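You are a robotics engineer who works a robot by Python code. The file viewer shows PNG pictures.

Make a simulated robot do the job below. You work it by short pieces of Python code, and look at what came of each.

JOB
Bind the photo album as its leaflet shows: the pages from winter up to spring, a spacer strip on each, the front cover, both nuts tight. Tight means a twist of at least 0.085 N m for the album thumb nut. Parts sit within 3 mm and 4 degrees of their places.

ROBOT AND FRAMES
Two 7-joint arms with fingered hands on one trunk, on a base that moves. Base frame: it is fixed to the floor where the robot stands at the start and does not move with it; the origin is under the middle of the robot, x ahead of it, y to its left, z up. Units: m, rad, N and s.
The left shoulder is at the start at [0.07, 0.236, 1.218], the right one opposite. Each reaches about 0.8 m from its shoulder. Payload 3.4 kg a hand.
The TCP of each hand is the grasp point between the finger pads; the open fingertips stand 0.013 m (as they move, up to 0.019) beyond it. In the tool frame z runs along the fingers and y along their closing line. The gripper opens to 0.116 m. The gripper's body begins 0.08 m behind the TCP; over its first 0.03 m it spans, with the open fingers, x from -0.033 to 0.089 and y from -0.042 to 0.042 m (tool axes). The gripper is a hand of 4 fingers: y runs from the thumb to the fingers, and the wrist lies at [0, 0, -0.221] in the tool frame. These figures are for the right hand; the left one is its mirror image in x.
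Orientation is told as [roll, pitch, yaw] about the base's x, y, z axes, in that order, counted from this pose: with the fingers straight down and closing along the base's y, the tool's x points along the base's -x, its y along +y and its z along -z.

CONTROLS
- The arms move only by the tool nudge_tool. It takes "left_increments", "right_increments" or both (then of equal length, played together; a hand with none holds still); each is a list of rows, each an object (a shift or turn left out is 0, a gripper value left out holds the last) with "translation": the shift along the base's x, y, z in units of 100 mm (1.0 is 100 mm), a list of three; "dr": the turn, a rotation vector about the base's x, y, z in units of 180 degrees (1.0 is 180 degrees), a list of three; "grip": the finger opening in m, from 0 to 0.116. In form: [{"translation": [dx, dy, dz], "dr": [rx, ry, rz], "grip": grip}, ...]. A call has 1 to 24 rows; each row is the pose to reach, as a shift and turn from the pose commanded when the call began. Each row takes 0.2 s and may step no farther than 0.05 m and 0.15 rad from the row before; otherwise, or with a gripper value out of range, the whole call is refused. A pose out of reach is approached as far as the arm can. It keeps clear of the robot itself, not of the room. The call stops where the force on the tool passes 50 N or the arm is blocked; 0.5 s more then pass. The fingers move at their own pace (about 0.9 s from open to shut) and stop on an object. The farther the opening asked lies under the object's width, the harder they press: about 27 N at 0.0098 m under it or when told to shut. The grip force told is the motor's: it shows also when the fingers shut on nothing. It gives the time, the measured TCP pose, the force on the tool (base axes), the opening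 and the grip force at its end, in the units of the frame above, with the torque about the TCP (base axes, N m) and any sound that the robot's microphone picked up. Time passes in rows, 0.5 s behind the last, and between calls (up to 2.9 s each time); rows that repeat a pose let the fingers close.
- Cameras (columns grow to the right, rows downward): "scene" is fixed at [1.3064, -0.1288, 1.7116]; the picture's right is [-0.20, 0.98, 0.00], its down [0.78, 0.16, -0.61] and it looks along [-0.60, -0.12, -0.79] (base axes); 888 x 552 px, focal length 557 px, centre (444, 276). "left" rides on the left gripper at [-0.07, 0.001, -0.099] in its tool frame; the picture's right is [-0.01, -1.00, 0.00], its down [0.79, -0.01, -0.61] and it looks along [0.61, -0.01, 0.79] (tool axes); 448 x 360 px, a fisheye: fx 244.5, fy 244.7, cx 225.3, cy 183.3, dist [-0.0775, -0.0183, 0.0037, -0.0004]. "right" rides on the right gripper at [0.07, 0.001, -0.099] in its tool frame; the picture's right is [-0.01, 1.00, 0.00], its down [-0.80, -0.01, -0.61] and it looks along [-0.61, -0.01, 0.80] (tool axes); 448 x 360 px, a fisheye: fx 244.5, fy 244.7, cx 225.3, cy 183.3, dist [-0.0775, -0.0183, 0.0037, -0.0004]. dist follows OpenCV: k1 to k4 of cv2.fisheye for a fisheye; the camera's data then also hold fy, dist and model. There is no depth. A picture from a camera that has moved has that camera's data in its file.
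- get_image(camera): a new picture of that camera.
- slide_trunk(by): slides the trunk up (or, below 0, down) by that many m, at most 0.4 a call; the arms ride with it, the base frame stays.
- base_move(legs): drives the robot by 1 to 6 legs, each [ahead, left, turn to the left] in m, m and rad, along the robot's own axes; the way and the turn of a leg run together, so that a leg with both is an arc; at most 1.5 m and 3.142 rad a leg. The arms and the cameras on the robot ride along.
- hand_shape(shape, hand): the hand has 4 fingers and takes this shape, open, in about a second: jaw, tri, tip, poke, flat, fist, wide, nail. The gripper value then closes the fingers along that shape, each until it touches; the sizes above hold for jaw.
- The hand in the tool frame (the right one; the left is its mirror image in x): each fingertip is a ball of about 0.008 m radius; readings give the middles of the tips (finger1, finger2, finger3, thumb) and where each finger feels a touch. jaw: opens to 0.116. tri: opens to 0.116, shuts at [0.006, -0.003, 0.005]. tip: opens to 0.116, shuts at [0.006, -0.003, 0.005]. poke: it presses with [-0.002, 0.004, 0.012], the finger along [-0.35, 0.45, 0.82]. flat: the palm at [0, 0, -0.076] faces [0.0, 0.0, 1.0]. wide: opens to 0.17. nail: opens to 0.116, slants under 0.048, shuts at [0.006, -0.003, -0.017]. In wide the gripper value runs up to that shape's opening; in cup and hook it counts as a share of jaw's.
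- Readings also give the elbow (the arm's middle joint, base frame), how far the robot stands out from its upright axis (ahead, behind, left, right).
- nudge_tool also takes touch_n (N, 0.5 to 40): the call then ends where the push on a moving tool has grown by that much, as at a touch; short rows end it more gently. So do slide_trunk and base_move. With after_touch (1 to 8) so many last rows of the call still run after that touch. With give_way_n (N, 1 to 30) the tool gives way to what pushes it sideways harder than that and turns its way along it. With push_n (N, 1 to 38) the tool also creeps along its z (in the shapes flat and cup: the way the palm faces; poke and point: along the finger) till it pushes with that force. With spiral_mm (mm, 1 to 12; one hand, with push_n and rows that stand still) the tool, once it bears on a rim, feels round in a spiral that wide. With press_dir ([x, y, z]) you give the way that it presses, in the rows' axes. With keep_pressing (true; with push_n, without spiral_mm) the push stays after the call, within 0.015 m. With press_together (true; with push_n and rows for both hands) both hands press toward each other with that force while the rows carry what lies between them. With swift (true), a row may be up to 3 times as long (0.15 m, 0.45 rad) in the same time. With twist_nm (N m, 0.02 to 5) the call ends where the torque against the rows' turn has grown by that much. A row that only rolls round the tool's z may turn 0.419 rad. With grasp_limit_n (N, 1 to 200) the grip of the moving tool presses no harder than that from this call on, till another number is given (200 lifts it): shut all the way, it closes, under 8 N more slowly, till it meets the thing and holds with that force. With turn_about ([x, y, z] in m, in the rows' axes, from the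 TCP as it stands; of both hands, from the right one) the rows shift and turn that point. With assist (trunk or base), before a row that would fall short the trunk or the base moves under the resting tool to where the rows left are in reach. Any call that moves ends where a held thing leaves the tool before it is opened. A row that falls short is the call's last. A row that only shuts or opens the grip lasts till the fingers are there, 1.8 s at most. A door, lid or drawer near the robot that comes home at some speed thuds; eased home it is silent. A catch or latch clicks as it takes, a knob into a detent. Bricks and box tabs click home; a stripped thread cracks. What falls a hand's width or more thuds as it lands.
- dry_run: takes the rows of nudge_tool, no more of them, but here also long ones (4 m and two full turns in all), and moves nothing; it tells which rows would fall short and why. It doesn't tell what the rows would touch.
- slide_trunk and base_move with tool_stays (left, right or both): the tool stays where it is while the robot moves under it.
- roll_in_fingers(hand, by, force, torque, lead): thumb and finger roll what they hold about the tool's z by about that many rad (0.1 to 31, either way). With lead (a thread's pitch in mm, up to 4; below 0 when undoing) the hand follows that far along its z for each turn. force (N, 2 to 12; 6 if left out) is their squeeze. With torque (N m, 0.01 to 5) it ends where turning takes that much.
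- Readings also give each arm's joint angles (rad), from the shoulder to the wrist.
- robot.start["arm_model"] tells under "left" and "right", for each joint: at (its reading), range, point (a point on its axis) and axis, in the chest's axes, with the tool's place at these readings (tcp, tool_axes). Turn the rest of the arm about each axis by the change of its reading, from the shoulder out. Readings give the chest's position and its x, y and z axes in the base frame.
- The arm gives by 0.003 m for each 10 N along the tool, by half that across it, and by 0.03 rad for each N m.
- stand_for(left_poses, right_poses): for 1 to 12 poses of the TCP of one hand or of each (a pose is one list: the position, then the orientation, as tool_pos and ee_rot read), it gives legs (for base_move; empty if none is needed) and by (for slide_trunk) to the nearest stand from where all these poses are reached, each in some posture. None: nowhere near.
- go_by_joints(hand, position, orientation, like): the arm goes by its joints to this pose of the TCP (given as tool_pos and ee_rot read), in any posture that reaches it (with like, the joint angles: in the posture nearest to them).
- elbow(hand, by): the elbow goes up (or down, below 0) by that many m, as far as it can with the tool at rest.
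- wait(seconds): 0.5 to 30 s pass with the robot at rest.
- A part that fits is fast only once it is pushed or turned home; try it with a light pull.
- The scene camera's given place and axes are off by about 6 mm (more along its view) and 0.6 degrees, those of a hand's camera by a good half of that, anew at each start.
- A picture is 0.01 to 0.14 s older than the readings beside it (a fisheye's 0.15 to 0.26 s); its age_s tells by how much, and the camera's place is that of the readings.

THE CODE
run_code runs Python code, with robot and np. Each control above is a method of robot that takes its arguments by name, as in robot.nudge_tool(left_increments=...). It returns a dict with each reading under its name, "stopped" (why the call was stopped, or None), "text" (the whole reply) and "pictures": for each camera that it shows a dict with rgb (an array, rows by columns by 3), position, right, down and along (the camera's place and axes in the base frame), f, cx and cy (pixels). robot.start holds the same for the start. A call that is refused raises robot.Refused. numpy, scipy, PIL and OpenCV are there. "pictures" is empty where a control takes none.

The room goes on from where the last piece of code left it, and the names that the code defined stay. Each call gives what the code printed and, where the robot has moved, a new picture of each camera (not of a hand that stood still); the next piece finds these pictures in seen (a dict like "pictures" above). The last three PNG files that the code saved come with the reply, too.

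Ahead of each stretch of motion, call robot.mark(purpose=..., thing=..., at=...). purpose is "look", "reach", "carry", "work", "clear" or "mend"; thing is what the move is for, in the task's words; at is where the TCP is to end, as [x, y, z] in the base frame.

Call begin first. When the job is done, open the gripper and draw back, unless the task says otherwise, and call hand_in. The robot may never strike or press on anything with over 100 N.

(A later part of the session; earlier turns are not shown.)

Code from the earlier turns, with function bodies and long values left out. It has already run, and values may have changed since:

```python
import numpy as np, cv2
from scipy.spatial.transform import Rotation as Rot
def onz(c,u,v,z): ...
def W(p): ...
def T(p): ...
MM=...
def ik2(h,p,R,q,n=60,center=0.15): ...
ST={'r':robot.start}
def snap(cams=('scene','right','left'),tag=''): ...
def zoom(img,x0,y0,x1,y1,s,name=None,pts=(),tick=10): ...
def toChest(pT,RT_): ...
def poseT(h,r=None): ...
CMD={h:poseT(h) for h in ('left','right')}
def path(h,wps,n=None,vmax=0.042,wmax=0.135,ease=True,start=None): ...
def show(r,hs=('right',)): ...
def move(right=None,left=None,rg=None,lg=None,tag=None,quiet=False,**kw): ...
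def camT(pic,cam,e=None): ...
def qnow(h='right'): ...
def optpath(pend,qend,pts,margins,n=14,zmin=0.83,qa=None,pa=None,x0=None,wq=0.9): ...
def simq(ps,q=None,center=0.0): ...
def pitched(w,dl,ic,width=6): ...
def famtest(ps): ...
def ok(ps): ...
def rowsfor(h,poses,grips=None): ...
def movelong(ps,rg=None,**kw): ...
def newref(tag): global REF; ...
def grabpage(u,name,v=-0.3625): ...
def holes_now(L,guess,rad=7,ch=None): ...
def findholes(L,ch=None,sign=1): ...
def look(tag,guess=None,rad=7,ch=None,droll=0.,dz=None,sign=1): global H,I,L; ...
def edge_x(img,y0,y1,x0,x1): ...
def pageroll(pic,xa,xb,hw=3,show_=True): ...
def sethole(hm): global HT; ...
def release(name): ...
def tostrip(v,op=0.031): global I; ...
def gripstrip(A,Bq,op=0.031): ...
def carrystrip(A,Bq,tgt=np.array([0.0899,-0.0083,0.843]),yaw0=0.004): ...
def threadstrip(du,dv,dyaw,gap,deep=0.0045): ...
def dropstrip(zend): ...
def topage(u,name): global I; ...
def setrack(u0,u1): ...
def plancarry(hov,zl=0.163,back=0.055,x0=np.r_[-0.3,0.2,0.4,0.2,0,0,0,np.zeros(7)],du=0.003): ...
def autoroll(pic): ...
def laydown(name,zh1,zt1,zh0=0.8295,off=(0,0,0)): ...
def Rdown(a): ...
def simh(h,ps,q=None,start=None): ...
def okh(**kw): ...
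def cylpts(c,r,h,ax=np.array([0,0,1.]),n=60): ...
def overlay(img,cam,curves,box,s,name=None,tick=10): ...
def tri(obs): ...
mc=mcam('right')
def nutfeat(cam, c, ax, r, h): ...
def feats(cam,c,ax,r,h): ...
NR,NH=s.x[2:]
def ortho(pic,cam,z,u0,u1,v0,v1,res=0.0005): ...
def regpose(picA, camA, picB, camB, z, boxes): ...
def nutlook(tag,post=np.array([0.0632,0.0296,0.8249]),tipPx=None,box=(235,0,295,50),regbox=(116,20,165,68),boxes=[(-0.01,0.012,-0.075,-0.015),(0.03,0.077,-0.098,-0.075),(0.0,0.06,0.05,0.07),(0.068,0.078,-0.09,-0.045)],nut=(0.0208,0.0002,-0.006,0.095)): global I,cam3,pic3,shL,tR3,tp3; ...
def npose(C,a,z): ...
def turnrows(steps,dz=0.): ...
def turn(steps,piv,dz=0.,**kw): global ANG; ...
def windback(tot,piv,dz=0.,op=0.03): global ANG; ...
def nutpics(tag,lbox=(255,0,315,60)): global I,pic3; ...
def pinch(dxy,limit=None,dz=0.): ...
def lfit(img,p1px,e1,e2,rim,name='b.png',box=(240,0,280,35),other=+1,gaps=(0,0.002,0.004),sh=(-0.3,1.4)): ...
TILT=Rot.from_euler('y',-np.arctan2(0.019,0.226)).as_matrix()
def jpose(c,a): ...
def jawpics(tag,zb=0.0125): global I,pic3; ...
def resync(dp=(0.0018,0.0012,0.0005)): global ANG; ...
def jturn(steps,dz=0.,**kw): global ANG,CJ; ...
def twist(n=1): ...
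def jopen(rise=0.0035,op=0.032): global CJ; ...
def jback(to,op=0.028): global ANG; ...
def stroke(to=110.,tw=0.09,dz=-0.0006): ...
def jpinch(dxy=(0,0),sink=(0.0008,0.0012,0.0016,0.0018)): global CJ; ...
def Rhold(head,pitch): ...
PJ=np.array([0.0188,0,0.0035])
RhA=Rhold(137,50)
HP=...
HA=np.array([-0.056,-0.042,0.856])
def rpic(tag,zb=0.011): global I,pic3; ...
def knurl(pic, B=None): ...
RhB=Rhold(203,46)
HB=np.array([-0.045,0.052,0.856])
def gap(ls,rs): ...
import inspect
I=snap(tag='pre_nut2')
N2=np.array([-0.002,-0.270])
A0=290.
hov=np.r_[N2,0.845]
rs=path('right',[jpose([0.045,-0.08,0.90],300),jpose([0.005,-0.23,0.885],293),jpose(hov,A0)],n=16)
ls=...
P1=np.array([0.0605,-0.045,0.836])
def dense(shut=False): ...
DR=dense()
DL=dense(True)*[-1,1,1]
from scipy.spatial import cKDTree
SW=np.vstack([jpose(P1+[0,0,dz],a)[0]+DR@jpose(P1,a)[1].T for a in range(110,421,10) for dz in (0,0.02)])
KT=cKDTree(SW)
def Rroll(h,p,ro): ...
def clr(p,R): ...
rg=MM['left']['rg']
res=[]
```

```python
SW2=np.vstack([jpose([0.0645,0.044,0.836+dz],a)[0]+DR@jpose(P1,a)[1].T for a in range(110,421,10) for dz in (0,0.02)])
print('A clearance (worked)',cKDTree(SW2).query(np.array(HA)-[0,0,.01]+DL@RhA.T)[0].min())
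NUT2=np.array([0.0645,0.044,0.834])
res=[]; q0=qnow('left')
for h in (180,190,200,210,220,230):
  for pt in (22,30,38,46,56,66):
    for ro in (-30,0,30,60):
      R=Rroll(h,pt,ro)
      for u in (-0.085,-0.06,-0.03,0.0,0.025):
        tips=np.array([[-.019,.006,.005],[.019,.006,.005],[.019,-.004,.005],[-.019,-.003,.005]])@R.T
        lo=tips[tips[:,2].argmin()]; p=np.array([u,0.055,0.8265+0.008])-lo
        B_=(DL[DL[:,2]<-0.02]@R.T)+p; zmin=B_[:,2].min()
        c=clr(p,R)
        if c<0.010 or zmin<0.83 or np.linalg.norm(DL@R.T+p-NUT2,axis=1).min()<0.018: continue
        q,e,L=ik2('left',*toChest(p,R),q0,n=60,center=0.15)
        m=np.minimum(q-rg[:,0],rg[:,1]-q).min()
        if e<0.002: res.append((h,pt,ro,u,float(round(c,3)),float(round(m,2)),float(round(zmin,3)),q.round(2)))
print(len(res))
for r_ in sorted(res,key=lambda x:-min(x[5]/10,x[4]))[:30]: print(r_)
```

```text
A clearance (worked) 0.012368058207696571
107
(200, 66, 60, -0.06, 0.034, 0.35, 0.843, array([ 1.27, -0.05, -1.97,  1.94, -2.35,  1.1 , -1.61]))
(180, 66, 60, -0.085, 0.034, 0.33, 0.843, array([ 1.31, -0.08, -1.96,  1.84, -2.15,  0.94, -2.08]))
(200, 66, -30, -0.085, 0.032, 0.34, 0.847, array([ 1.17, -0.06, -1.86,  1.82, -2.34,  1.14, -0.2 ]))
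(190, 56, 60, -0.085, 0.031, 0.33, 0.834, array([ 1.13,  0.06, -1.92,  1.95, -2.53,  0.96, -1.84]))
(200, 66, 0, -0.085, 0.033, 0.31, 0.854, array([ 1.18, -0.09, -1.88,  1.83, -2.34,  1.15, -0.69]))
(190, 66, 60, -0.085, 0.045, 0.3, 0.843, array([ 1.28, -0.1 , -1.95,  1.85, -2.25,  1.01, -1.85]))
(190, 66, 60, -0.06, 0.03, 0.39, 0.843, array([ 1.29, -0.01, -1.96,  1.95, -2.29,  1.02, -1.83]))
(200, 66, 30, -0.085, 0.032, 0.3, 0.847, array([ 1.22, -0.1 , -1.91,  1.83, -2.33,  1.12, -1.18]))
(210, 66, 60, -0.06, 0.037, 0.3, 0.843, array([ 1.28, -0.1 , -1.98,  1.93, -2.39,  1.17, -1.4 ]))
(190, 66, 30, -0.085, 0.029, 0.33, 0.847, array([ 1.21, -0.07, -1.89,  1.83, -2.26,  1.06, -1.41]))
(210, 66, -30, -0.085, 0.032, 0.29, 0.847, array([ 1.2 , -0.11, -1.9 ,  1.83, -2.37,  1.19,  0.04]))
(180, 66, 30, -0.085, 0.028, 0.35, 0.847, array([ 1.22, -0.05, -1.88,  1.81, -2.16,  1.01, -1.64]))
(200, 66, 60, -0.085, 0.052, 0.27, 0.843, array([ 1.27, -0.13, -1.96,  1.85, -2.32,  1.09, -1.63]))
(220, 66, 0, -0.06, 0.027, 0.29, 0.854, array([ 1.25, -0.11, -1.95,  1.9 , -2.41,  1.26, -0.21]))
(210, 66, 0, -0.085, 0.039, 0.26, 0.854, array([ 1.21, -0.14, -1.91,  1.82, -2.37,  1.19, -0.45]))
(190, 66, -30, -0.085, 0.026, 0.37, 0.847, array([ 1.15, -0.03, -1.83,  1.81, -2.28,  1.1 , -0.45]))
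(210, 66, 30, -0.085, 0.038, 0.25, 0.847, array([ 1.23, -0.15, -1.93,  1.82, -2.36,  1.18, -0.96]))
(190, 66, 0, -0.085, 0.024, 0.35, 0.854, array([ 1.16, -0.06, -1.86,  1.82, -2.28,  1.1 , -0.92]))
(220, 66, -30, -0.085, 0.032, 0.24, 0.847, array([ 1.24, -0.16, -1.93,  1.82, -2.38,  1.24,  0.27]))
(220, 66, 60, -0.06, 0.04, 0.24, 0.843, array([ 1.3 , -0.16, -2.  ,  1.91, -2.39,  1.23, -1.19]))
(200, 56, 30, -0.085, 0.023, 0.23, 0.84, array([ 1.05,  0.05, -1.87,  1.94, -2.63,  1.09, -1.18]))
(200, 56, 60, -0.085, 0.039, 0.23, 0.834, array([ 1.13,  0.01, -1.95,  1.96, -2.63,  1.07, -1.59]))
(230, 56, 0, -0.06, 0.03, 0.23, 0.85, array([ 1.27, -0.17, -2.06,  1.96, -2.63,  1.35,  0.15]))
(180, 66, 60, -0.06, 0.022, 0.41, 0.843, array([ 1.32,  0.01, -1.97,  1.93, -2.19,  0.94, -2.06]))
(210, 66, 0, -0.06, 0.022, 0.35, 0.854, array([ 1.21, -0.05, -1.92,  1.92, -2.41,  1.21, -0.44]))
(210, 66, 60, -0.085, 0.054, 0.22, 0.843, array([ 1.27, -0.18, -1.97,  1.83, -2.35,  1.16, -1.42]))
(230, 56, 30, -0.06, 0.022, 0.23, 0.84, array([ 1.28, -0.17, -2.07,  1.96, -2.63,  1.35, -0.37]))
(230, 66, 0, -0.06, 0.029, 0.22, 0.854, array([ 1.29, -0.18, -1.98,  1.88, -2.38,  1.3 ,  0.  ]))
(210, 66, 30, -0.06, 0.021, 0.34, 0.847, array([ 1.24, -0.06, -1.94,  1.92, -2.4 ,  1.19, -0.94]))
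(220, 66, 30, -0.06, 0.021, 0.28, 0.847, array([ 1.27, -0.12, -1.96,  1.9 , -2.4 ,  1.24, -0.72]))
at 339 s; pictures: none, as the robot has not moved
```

```python
cs=camT(I['scene'],'scene'); cr=camT(I['right'],'right'); cl=camT(I['left'],'left')
print('scene',[onz(cs,*p,0.8265).round(3) for p in [(461,353),(503,270),(535,385)]])
print('right',[onz(cr,*p,0.8265).round(4) for p in [(193,114),(438,134)]], 'nut2',onz(cr,228.5,94.5,0.832).round(4))
print('left',[onz(cl,*p,0.8265).round(4) for p in [(198,59),(343,56)]], 'post1',onz(cl,228.3,42,0.8335).round(4),'nut2',onz(cl,317.5,41,0.831).round(4))
print('tray nut',onz(cs,389,287,0.812).round(4),onz(cl,55.5,65,0.812).round(4))
RhB=Rroll(207,64,0)
tips=np.array([[-.019,.006,.005],[.019,.006,.005],[.019,-.004,.005],[-.019,-.003,.005]])@RhB.T; print(tips.round(4))
HB=np.array([-0.07,0.048,0.856]); print(clr(HB-[0,0,.008],RhB))
rs=path('right',[jpose([0.04,-0.09,0.90],300),jpose([0.005,-0.23,0.885],293),jpose(hov,A0)],n=11)
rs=rs+[rs[-1]]*5
ls=path('left',[((0.15,-0.04,0.90),Rhold(178,52)),((0.03,0.015,0.897),Rhold(196,59)),((-0.055,0.044,0.877),RhB),(HB,RhB)],n=12)
ls=[CMD['left']]*4+ls
print(okh(right=rs,left=ls)); print(gap(ls,rs))
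print(simh('left',ls)[[4,6,8,10,12,-1]].round(2))
for p,R in ls: print(p.round(3), (DL@R.T+p)[:,2].min().round(3))
```

```text
scene [array([ 0.084, -0.07 ,  0.826]), array([-0.128, -0.068,  0.827]), array([0.089, 0.072, 0.826])]
right [array([0.0818, 0.0722, 0.8265]), array([-0.1291, -0.0719,  0.8265])] nut2 [0.07   0.0445 0.832 ]
left [array([ 0.0771, -0.0729,  0.8265]), array([0.0807, 0.0744, 0.8265])] post1 [ 0.0667 -0.0438  0.8335] nut2 [0.0657 0.047  0.831 ]
tray nut [-0.0043 -0.2636  0.812 ] [-0.0024 -0.2624  0.812 ]
[[-0.0144 -0.0141  0.0038]
 [ 0.016   0.0014 -0.0128]
 [ 0.0114  0.0103 -0.0128]
 [-0.0185 -0.0061  0.0038]]
0.013211124400662796
ok
[0.099, 0.083, 0.068, 0.069, 0.059, 0.066, 0.079, 0.087, 0.115, 0.148, 0.167, 0.177, 0.189, 0.202, 0.212, 0.215]
[[ 1.    1.12 -1.44  2.07 -1.38  0.88 -2.58  0.  ]
 [ 1.02  1.06 -1.51  2.27 -1.78  0.82 -2.02  0.  ]
 [ 0.98  0.87 -1.54  2.35 -2.16  0.95 -1.51  0.  ]
 [ 0.93  0.6  -1.55  2.33 -2.4   1.17 -1.15  0.  ]
 [ 0.89  0.33 -1.59  2.2  -2.52  1.35 -0.93  0.  ]
 [ 0.82  0.09 -1.65  1.98 -2.63  1.4  -0.81  0.  ]]
[ 0.19  -0.075  0.892] 0.865
[ 0.19  -0.075  0.892] 0.865
[ 0.19  -0.075  0.892] 0.865
[ 0.19  -0.075  0.892] 0.865
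[ 0.178 -0.063  0.895] 0.869
[ 0.158 -0.045  0.9  ] 0.874
[ 0.134 -0.031  0.9  ] 0.875
[ 0.11  -0.018  0.9  ] 0.875
[ 0.084 -0.007  0.899] 0.875
[0.059 0.004 0.898] 0.875
[0.033 0.014 0.897] 0.874
[0.007 0.024 0.895] 0.873
[-0.019  0.033  0.89 ] 0.868
[-0.044  0.041  0.882] 0.861
[-0.065  0.047  0.866] 0.845
[-0.07   0.048  0.856] 0.835
at 339 s; pictures: scene
```

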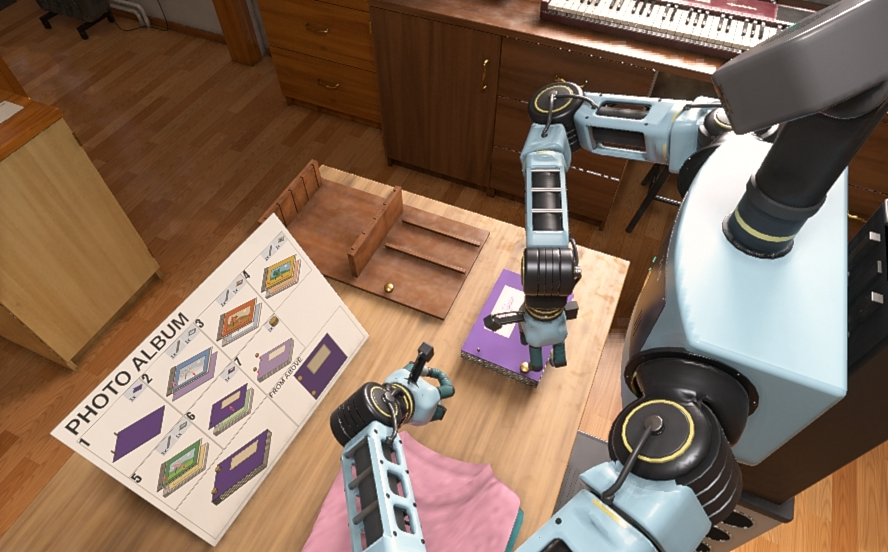

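```python
RhB=Rroll(209,64,0); HB=np.array([-0.078,0.050,0.854]); print(clr(HB-[0,0,.007],RhB))
N2=np.array([-0.004,-0.267]); hov=np.r_[N2,0.845]
rs=path('right',[jpose([0.04,-0.09,0.90],300),jpose([0.003,-0.23,0.885],293),jpose(hov,A0)],n=13)
rs=rs+[rs[-1]]*2
ls=path('left',[((0.15,-0.04,0.90),Rhold(178,52)),((0.03,0.015,0.897),Rhold(196,59)),((-0.06,0.045,0.877),RhB),(HB,RhB)],n=12)
ls=[CMD['left']]*3+ls
t=okh(right=rs,left=ls); g=gap(ls,rs); print(t,g)
if t=='ok' and min(g)>0.035:
    robot.mark(purpose='reach',thing='second album thumb nut (left hand: album cover, to hold it)',at=W(jpose(np.r_[N2,0.818],A0)[0]).tolist())
    r=move(right=rs,left=ls,rg=[0.030]*len(rs)); ANG=A0; CJ=hov.copy()
    I=snap(tag='hov_nut2')
    zoom(I['right']['rgb'],150,60,310,200,6,'a.png'); zoom(I['left']['rgb'],0,0,448,360,2,'b.png',tick=20)
```

```text
0.02052487683376711
ok [0.101, 0.089, 0.073, 0.052, 0.034, 0.034, 0.045, 0.041, 0.069, 0.107, 0.146, 0.18, 0.202, 0.213, 0.216]
at 339 s; pictures: scene
```

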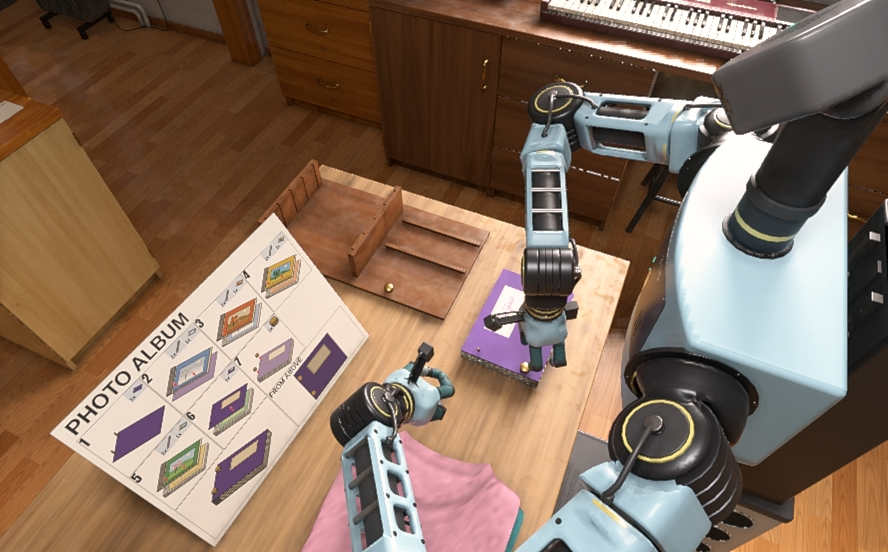

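```python
rs=path('right',[jpose([0.03,-0.09,0.90],300),jpose([0.002,-0.23,0.885],293),jpose(hov,A0)],n=12)
rs=rs+[rs[-1]]*4
ls=path('left',[((0.15,-0.035,0.90),Rhold(178,52)),((0.03,0.018,0.897),Rhold(196,59)),((-0.06,0.045,0.877),RhB),(HB,RhB)],n=12)
ls=[CMD['left']]*4+ls
t=okh(right=rs,left=ls); g=gap(ls,rs); print(t,g)
if t=='ok' and min(g)>0.045:
    robot.mark(purpose='reach',thing='second album thumb nut (left hand: album cover, to hold it)',at=W(jpose(np.r_[N2,0.818],A0)[0]).tolist())
    r=move(right=rs,left=ls,rg=[0.030]*len(rs)); ANG=A0; CJ=hov.copy()
    I=snap(tag='hov_nut2')
    zoom(I['right']['rgb'],150,60,310,200,6,'a.png'); zoom(I['left']['rgb'],0,0,448,360,2,'b.png',tick=20)
```

```text
ok [0.102, 0.09, 0.077, 0.075, 0.064, 0.068, 0.072, 0.075, 0.093, 0.126, 0.158, 0.178, 0.189, 0.202, 0.213, 0.216]
t 343.8 stopped None
right pos [-0.0083 -0.2473  0.8517] err mm [2.  2.4 1.6] rot err [-0.0039  0.0081 -0.0045] F [-0.5  0.5 -0.1] M [0.02  0.004 0.02 ] w 0.0291 gf 0.1 
   q [1.318, 0.229, -1.628, 1.011, -1.695, 1.421, -1.114] elbow [-0.194 -0.035  1.144] chest z 1.2169
left pos [-0.0771  0.0516  0.8559] err mm [0.9 1.6 1.9] rot err [-0.0014  0.0006 -0.0005] F [ 0.   0.3 -0.8] M [ 0.004 -0.02   0.01 ] w 0.0 gf 27.1 
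   q [0.806, 0.07, -1.663, 1.976, -2.665, 1.422, -0.763] elbow [0.304 0.028 1.025] chest z 1.2169
  * left joints allow a turn about the tool's z of [3.142, -4.014]
  * right joints allow a turn about the tool's z of [4.189, -1.745]
at 344 s; pictures: scene, right, left, a.png, b.png
```

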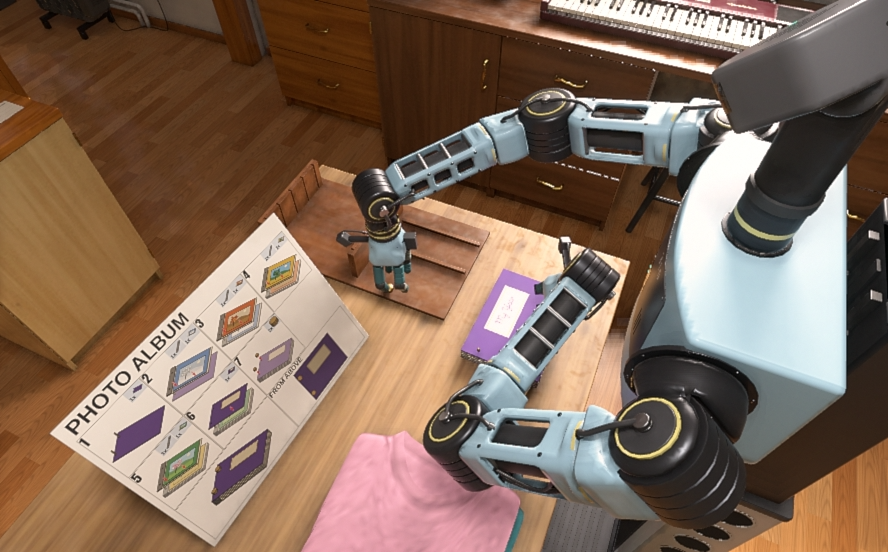

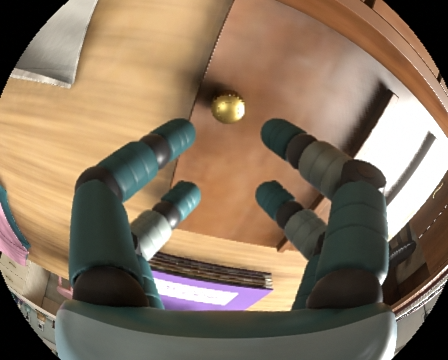

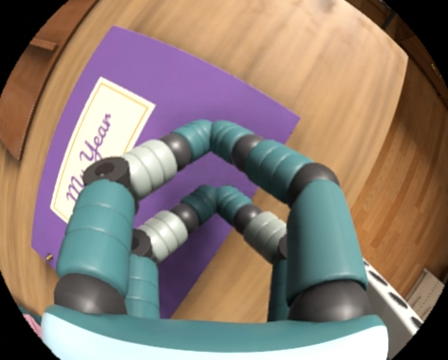

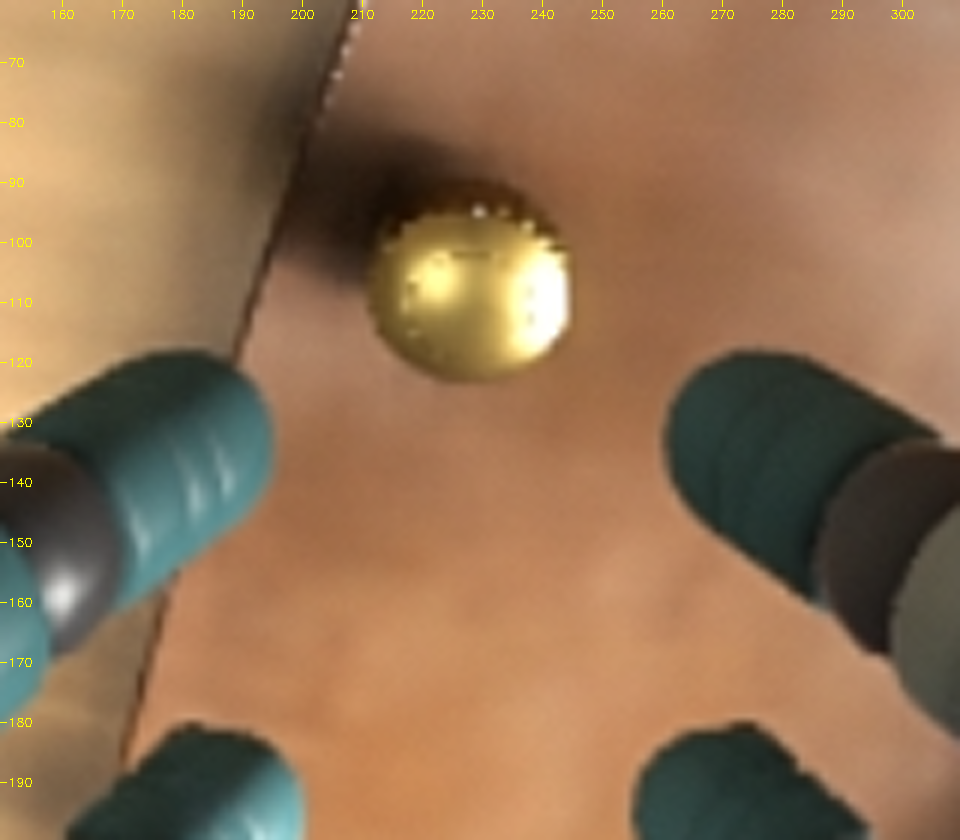

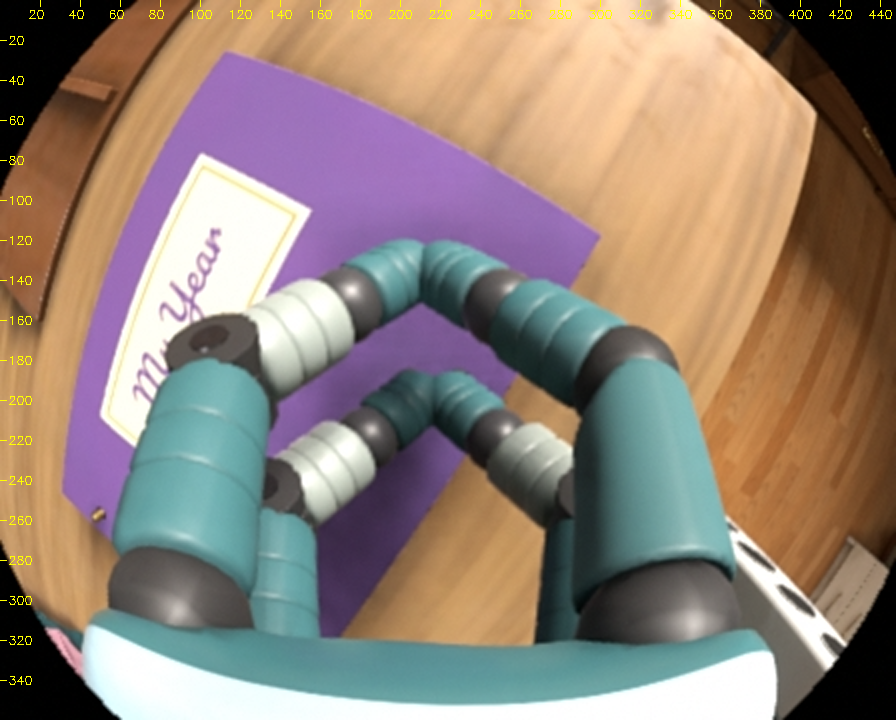

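```python
from scipy.optimize import least_squares
pr,Rr=poseT('right'); axv=Rr.T@np.array([0,0,1.])
obs=np.array([89.3,96.5,123.3,210.8,245.0])
f=lambda c:(feats(mc,c,axv,NR,NH)-obs)*[1,0.4,1,1,1]
s=least_squares(f,PJ-axv*0.03); c=s.x; print('free',c,f(c).round(2),'table',pr+Rr@c)
def g2(xy):
    return f(Rr.T@(np.r_[xy,0.808]-pr))
s2=least_squares(g2,N2); print('z fixed',s2.x,g2(s2.x).round(2))
print('pinch pt reading',pr+Rr@PJ, ST['r']['right_fingertips'])
c2=Rr.T@(np.r_[s2.x,0.808]-pr)
A,B=nutfeat(mc,c2,axv,NR,NH); overlay(I['right']['rgb'],mc,[(A,(255,0,0)),(B,(0,255,0))],(190,70,270,140),12,'a.png',tick=5)
zoom(I['right']['rgb'],190,70,270,140,12,'b.png',tick=5);
```

```text
free [0.0208 0.0005 0.0433] [ 0.08 -1.02  0.34  0.29 -0.29] table [-0.0034 -0.2637  0.8069]
z fixed [-0.0032 -0.2642] [-0.05 -1.06  0.51  0.14 -0.14]
pinch pt reading [-0.0022 -0.2647  0.8467] [[0.019, 0.0225, 0.0043], [-0.0177, 0.0233, 0.0043], [-0.0188, -0.0228, 0.0049], [0.0182, -0.0226, 0.0043]]
at 344 s; pictures: a.png, b.png
```

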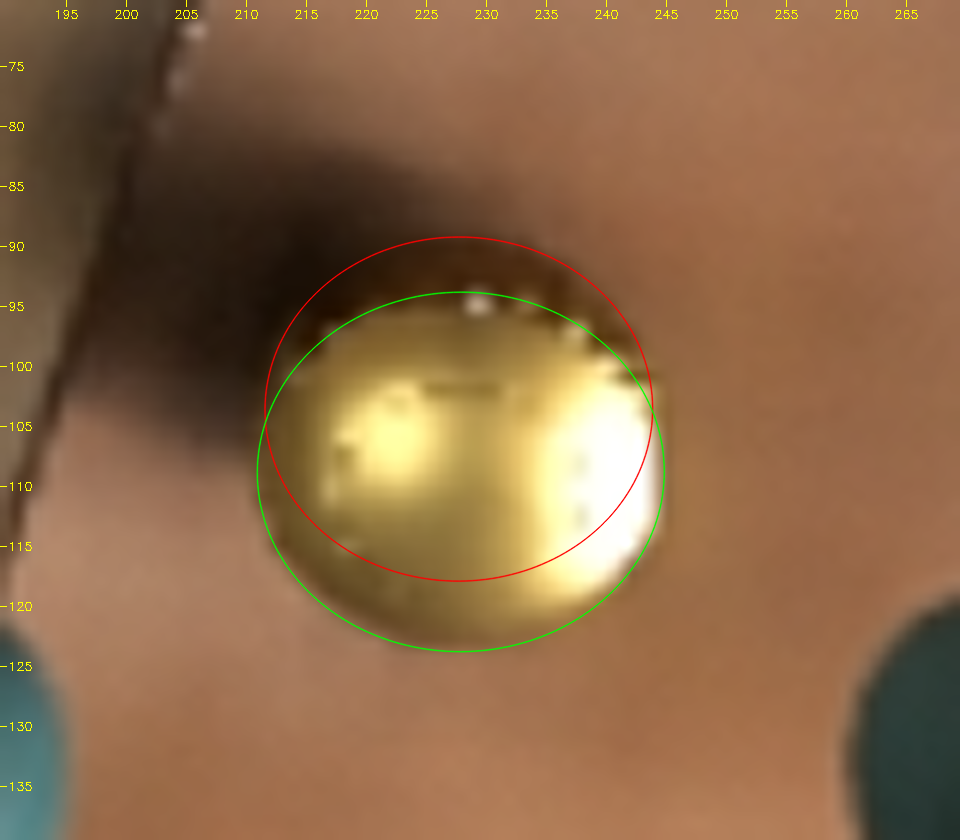

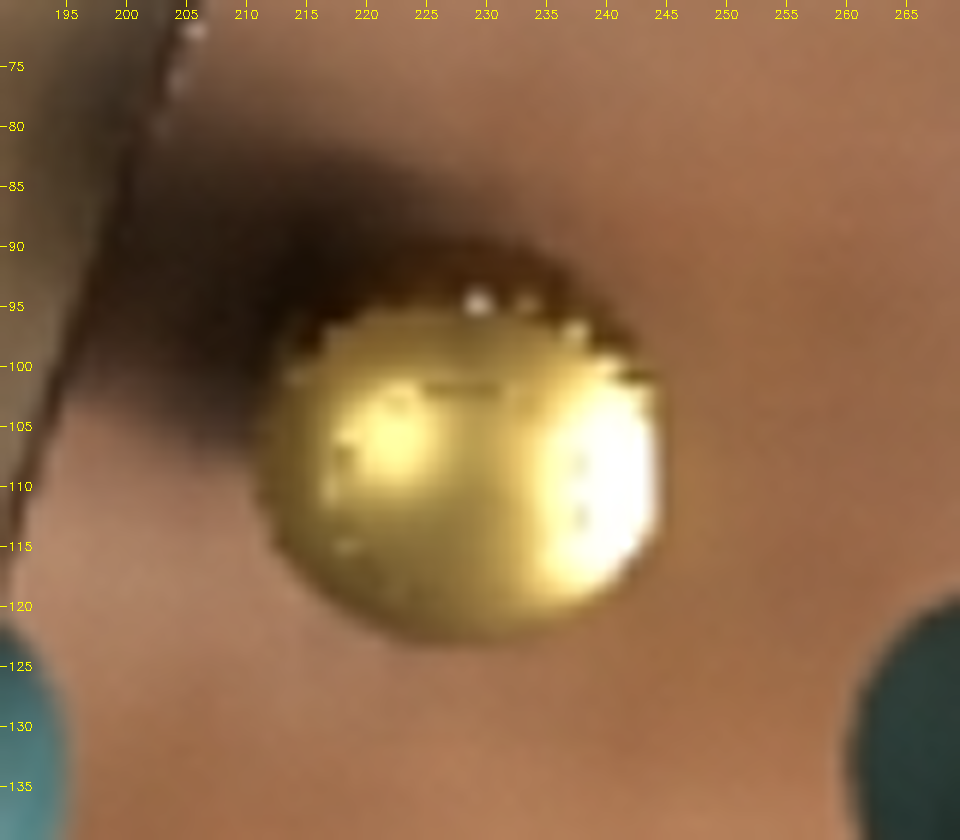

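```python
CJ=np.array([-0.005,-0.2665,0.8178])
ps=[jpose(CJ+[0,0,z],ANG) for z in (0.022,0.013,0.006,0.002,0.0)]
r=move(right=ps)
rpic('at_nut2',zb=0.011); print(r['right_fingertips'])
```

```text
t 345.4 stopped None
right pos [-0.01   -0.2479  0.8232] err mm [1.4 1.3 0.3] rot err [-0.0039  0.0081 -0.0045] F [ 0.5  0.8 -0.3] M [-0.029 -0.007  0.   ] w 0.0291 gf 0.1 
   q [1.272, 0.197, -1.644, 0.942, -1.71, 1.372, -1.141] elbow [-0.183 -0.036  1.133] chest z 1.2169
  * right joints allow a turn about the tool's z of [4.189, -1.745]
[[0.019, 0.0225, 0.0043], [-0.0177, 0.0233, 0.0043], [-0.0188, -0.0228, 0.0049], [0.0182, -0.0226, 0.0043]]
at 345 s; pictures: scene, right, a.png
```

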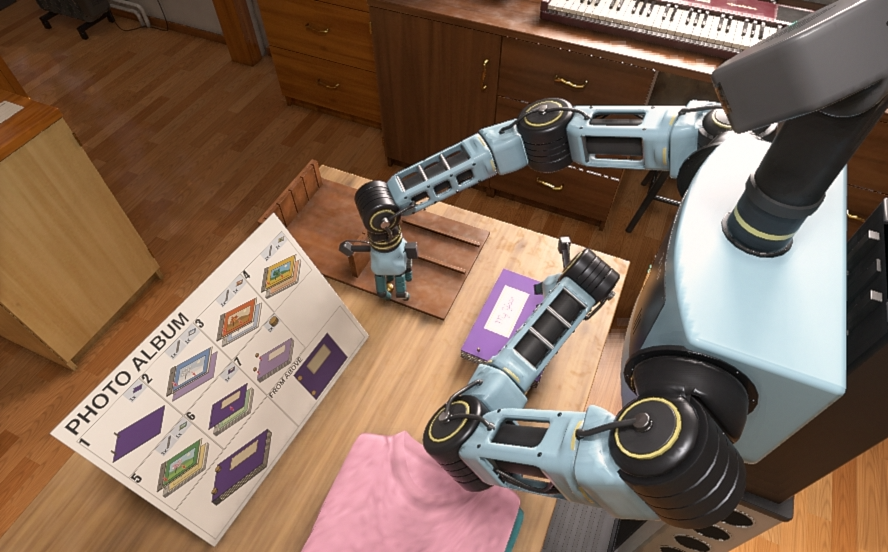

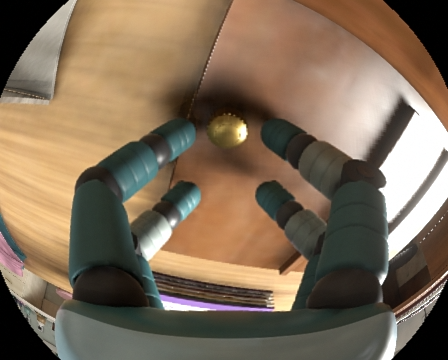

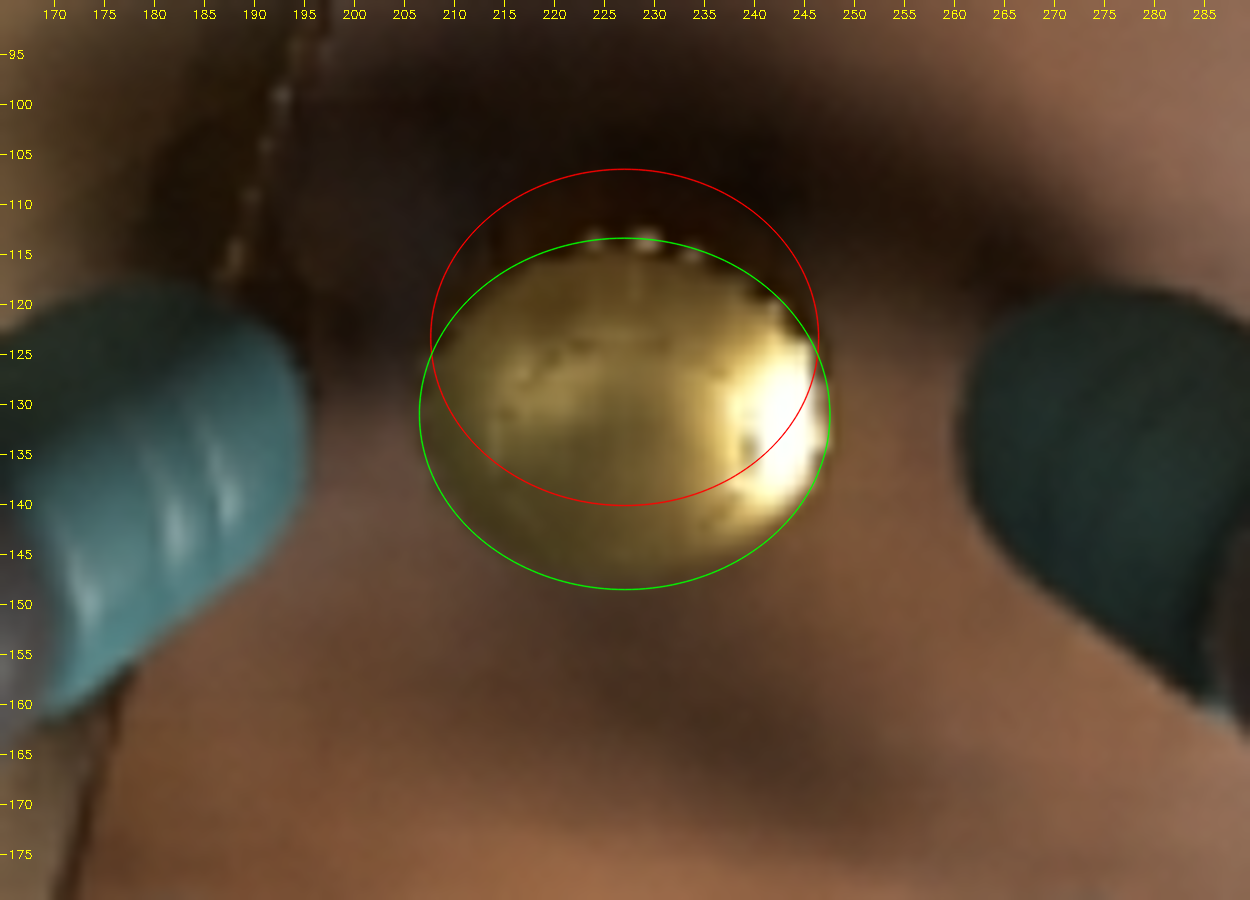

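```python
r=robot.nudge_tool(right_increments=[dict(translation=[0,0,0])]*2+[dict(translation=[0,0,0],grip=0.0)]*4,push_n=3,press_dir=[0,0,-1],grasp_limit_n=5); ST['r']=r; show(r); print(r['right_fingertips'])
rpic('pinch_nut2',zb=0.011)
```

```text
t 347.4 stopped None
right pos [-0.01   -0.2483  0.8234] err mm [1.3 0.9 0.5] rot err [-0.0067  0.0071 -0.0065] F [-0.3 -0.5  2.2] M [-0.012  0.008 -0.02 ] w 0.0131 gf 4.6 
   q [1.272, 0.197, -1.644, 0.941, -1.712, 1.368, -1.141] elbow [-0.183 -0.036  1.133] chest z 1.2168
  * left_mean force [0.22, 0.13, -0.14]
  * right_mean force [-0.49, 0.08, 2.8]
  * right_touch [[0.0199, 0.0081, 0.0059], None, None, [0.0193, -0.0126, 0.0052]]
  * right joints allow a turn about the tool's z of [4.189, -1.745]
[[0.0195, 0.0113, 0.0042], [-0.0192, 0.0062, 0.0042], [-0.019, -0.006, 0.0037], [0.0187, -0.017, 0.0036]]
at 347 s; pictures: scene, right, a.png
```

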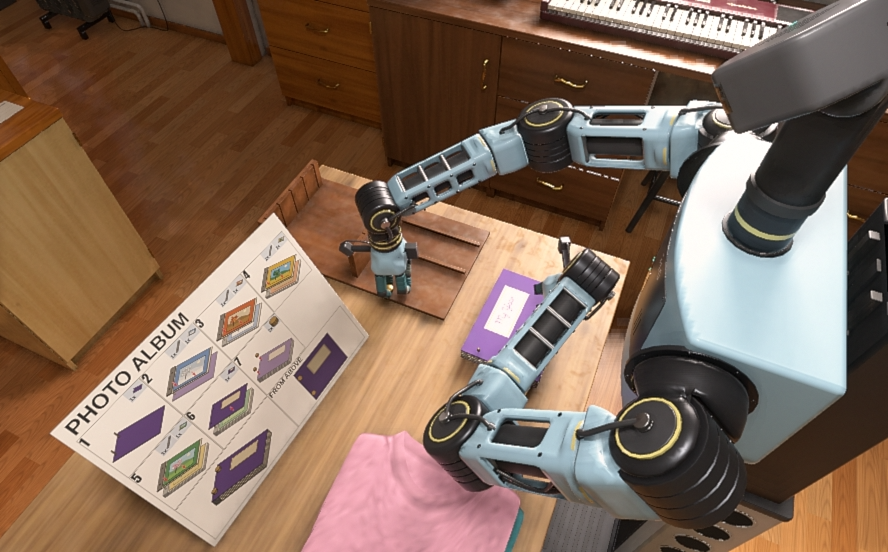

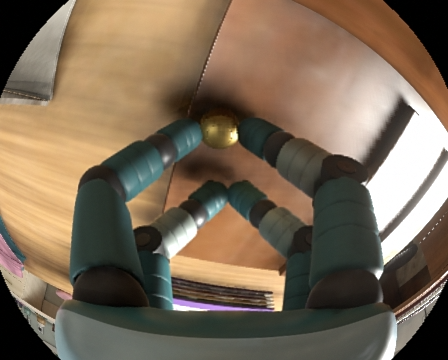

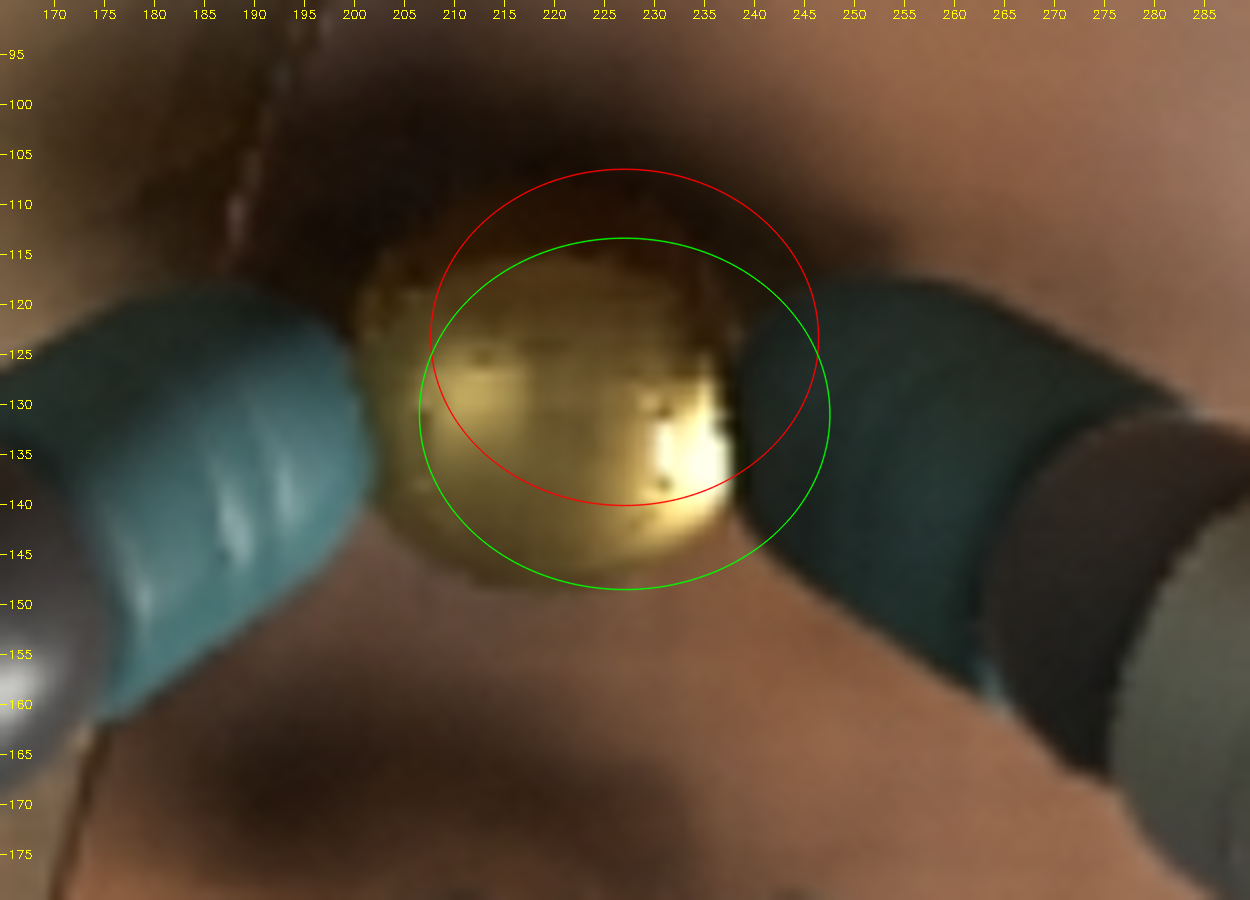

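```python
robot.mark(purpose='carry',thing='second album thumb nut, to its post',at=W(jpose([0.0605,-0.045,0.842],400)[0]).tolist())
ps=[jpose(CJ+[0,0,z],ANG) for z in (0.004,0.011,0.019,0.027)]
r=move(right=ps); CJ=CJ+[0,0,0.027]; print(r['right_fingertips'])
rpic('lift_nut2',zb=0.011)
```

```text
t 348.7 stopped None
right pos [-0.0089 -0.2457  0.8498] err mm [ 2.4  3.5 -0.1] rot err [-0.0048  0.0078 -0.0055] F [0.1 0.4 0. ] M [-0.012  0.008  0.01 ] w 0.0122 gf 5.2 
   q [1.314, 0.23, -1.63, 1.012, -1.698, 1.415, -1.112] elbow [-0.193 -0.036  1.144] chest z 1.2169
  * right_touch [[0.0182, 0.0065, 0.004], None, None, [0.0181, -0.0122, 0.0037]]
  * right joints allow a turn about the tool's z of [4.189, -1.745]
[[0.0187, 0.0115, 0.0053], [-0.0192, 0.0062, 0.0042], [-0.019, -0.006, 0.0037], [0.0187, -0.017, 0.0036]]
at 349 s; pictures: scene, right, a.png
```

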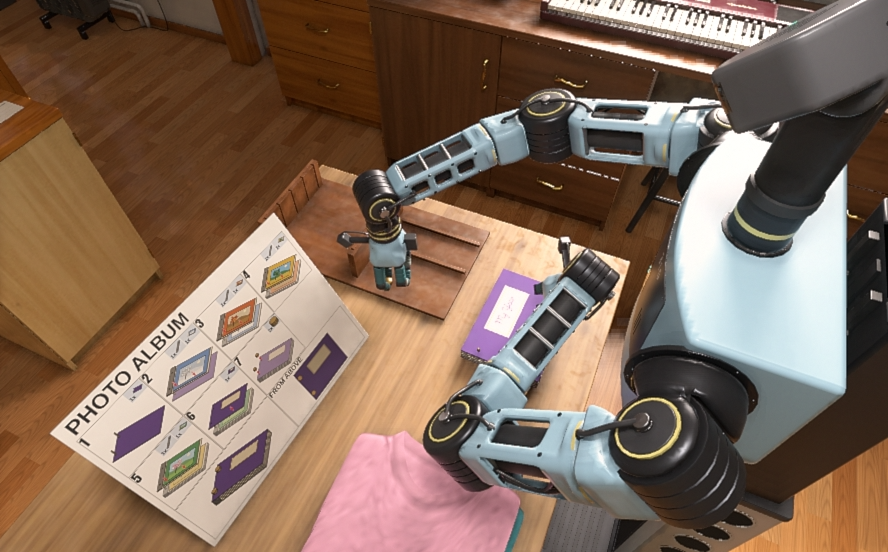

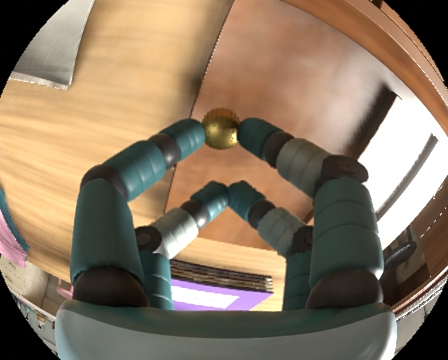

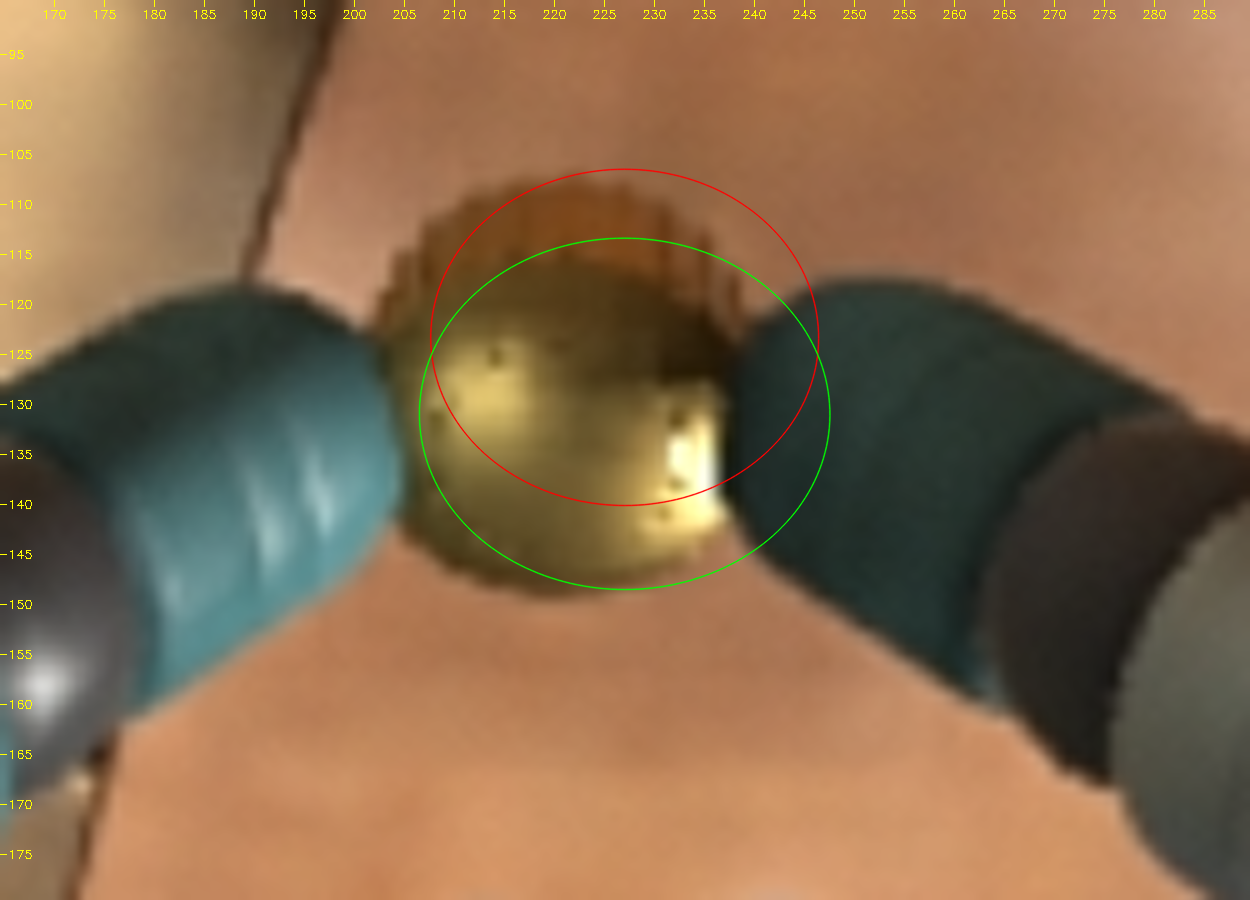

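```python
def npose(c,a,yo):  # nut axis at c, nut offset yo along tool y
    R=Rdown(a)@TILT; return np.array(c)-R@(PJ+[0,yo,0]),R
YO=-0.0028
rs=path('right',[npose([0.01,-0.22,0.872],312,YO),npose([0.048,-0.09,0.877],378,YO),npose([0.062,-0.046,0.866],400,YO)],n=18,vmax=0.03)
t=okh(right=rs); print(t); print(gap([CMD['left']]*len(rs),rs))
print(max(Rot.from_matrix(b[1]@a[1].T).magnitude() for a,b in zip(rs,rs[1:])))
if t=='ok':
    r=move(right=rs); ANG=400.; CJ=CMD['right'][0]+CMD['right'][1]@PJ; print(r['right_fingertips'])
    I=snap(tag='hov_post1'); zoom(I['right']['rgb'],165,70,290,180,8,'a.png',tick=5); zoom(I['left']['rgb'],10,200,110,300,9,'b.png',tick=5)
```

```text
ok
[0.205, 0.188, 0.172, 0.157, 0.143, 0.13, 0.118, 0.107, 0.097, 0.088, 0.08, 0.073, 0.067, 0.062, 0.058, 0.055, 0.053, 0.053]
0.1129330692466928
t 352.9 stopped None
right pos [ 0.0522 -0.0579  0.8713] err mm [2.5 2.1 0.2] rot err [-0.0033 -0.0117 -0.0111] F [0.1 0.5 0. ] M [ 0.024 -0.015 -0.02 ] w 0.0122 gf 5.4 
   q [1.414, 0.365, -1.82, 1.953, -1.883, 1.407, -2.182] elbow [-0.23  -0.034  1.17 ] chest z 1.2169
  * right_touch [[0.0185, 0.0064, 0.0036], None, None, [0.018, -0.0118, 0.0032]]
  * right joints allow a turn about the tool's z of [5.411, -0.873]
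[[0.0187, 0.0115, 0.0053], [-0.0192, 0.0062, 0.0042], [-0.019, -0.006, 0.0037], [0.0187, -0.017, 0.0036]]
at 353 s; pictures: scene, right, a.png, b.png
```

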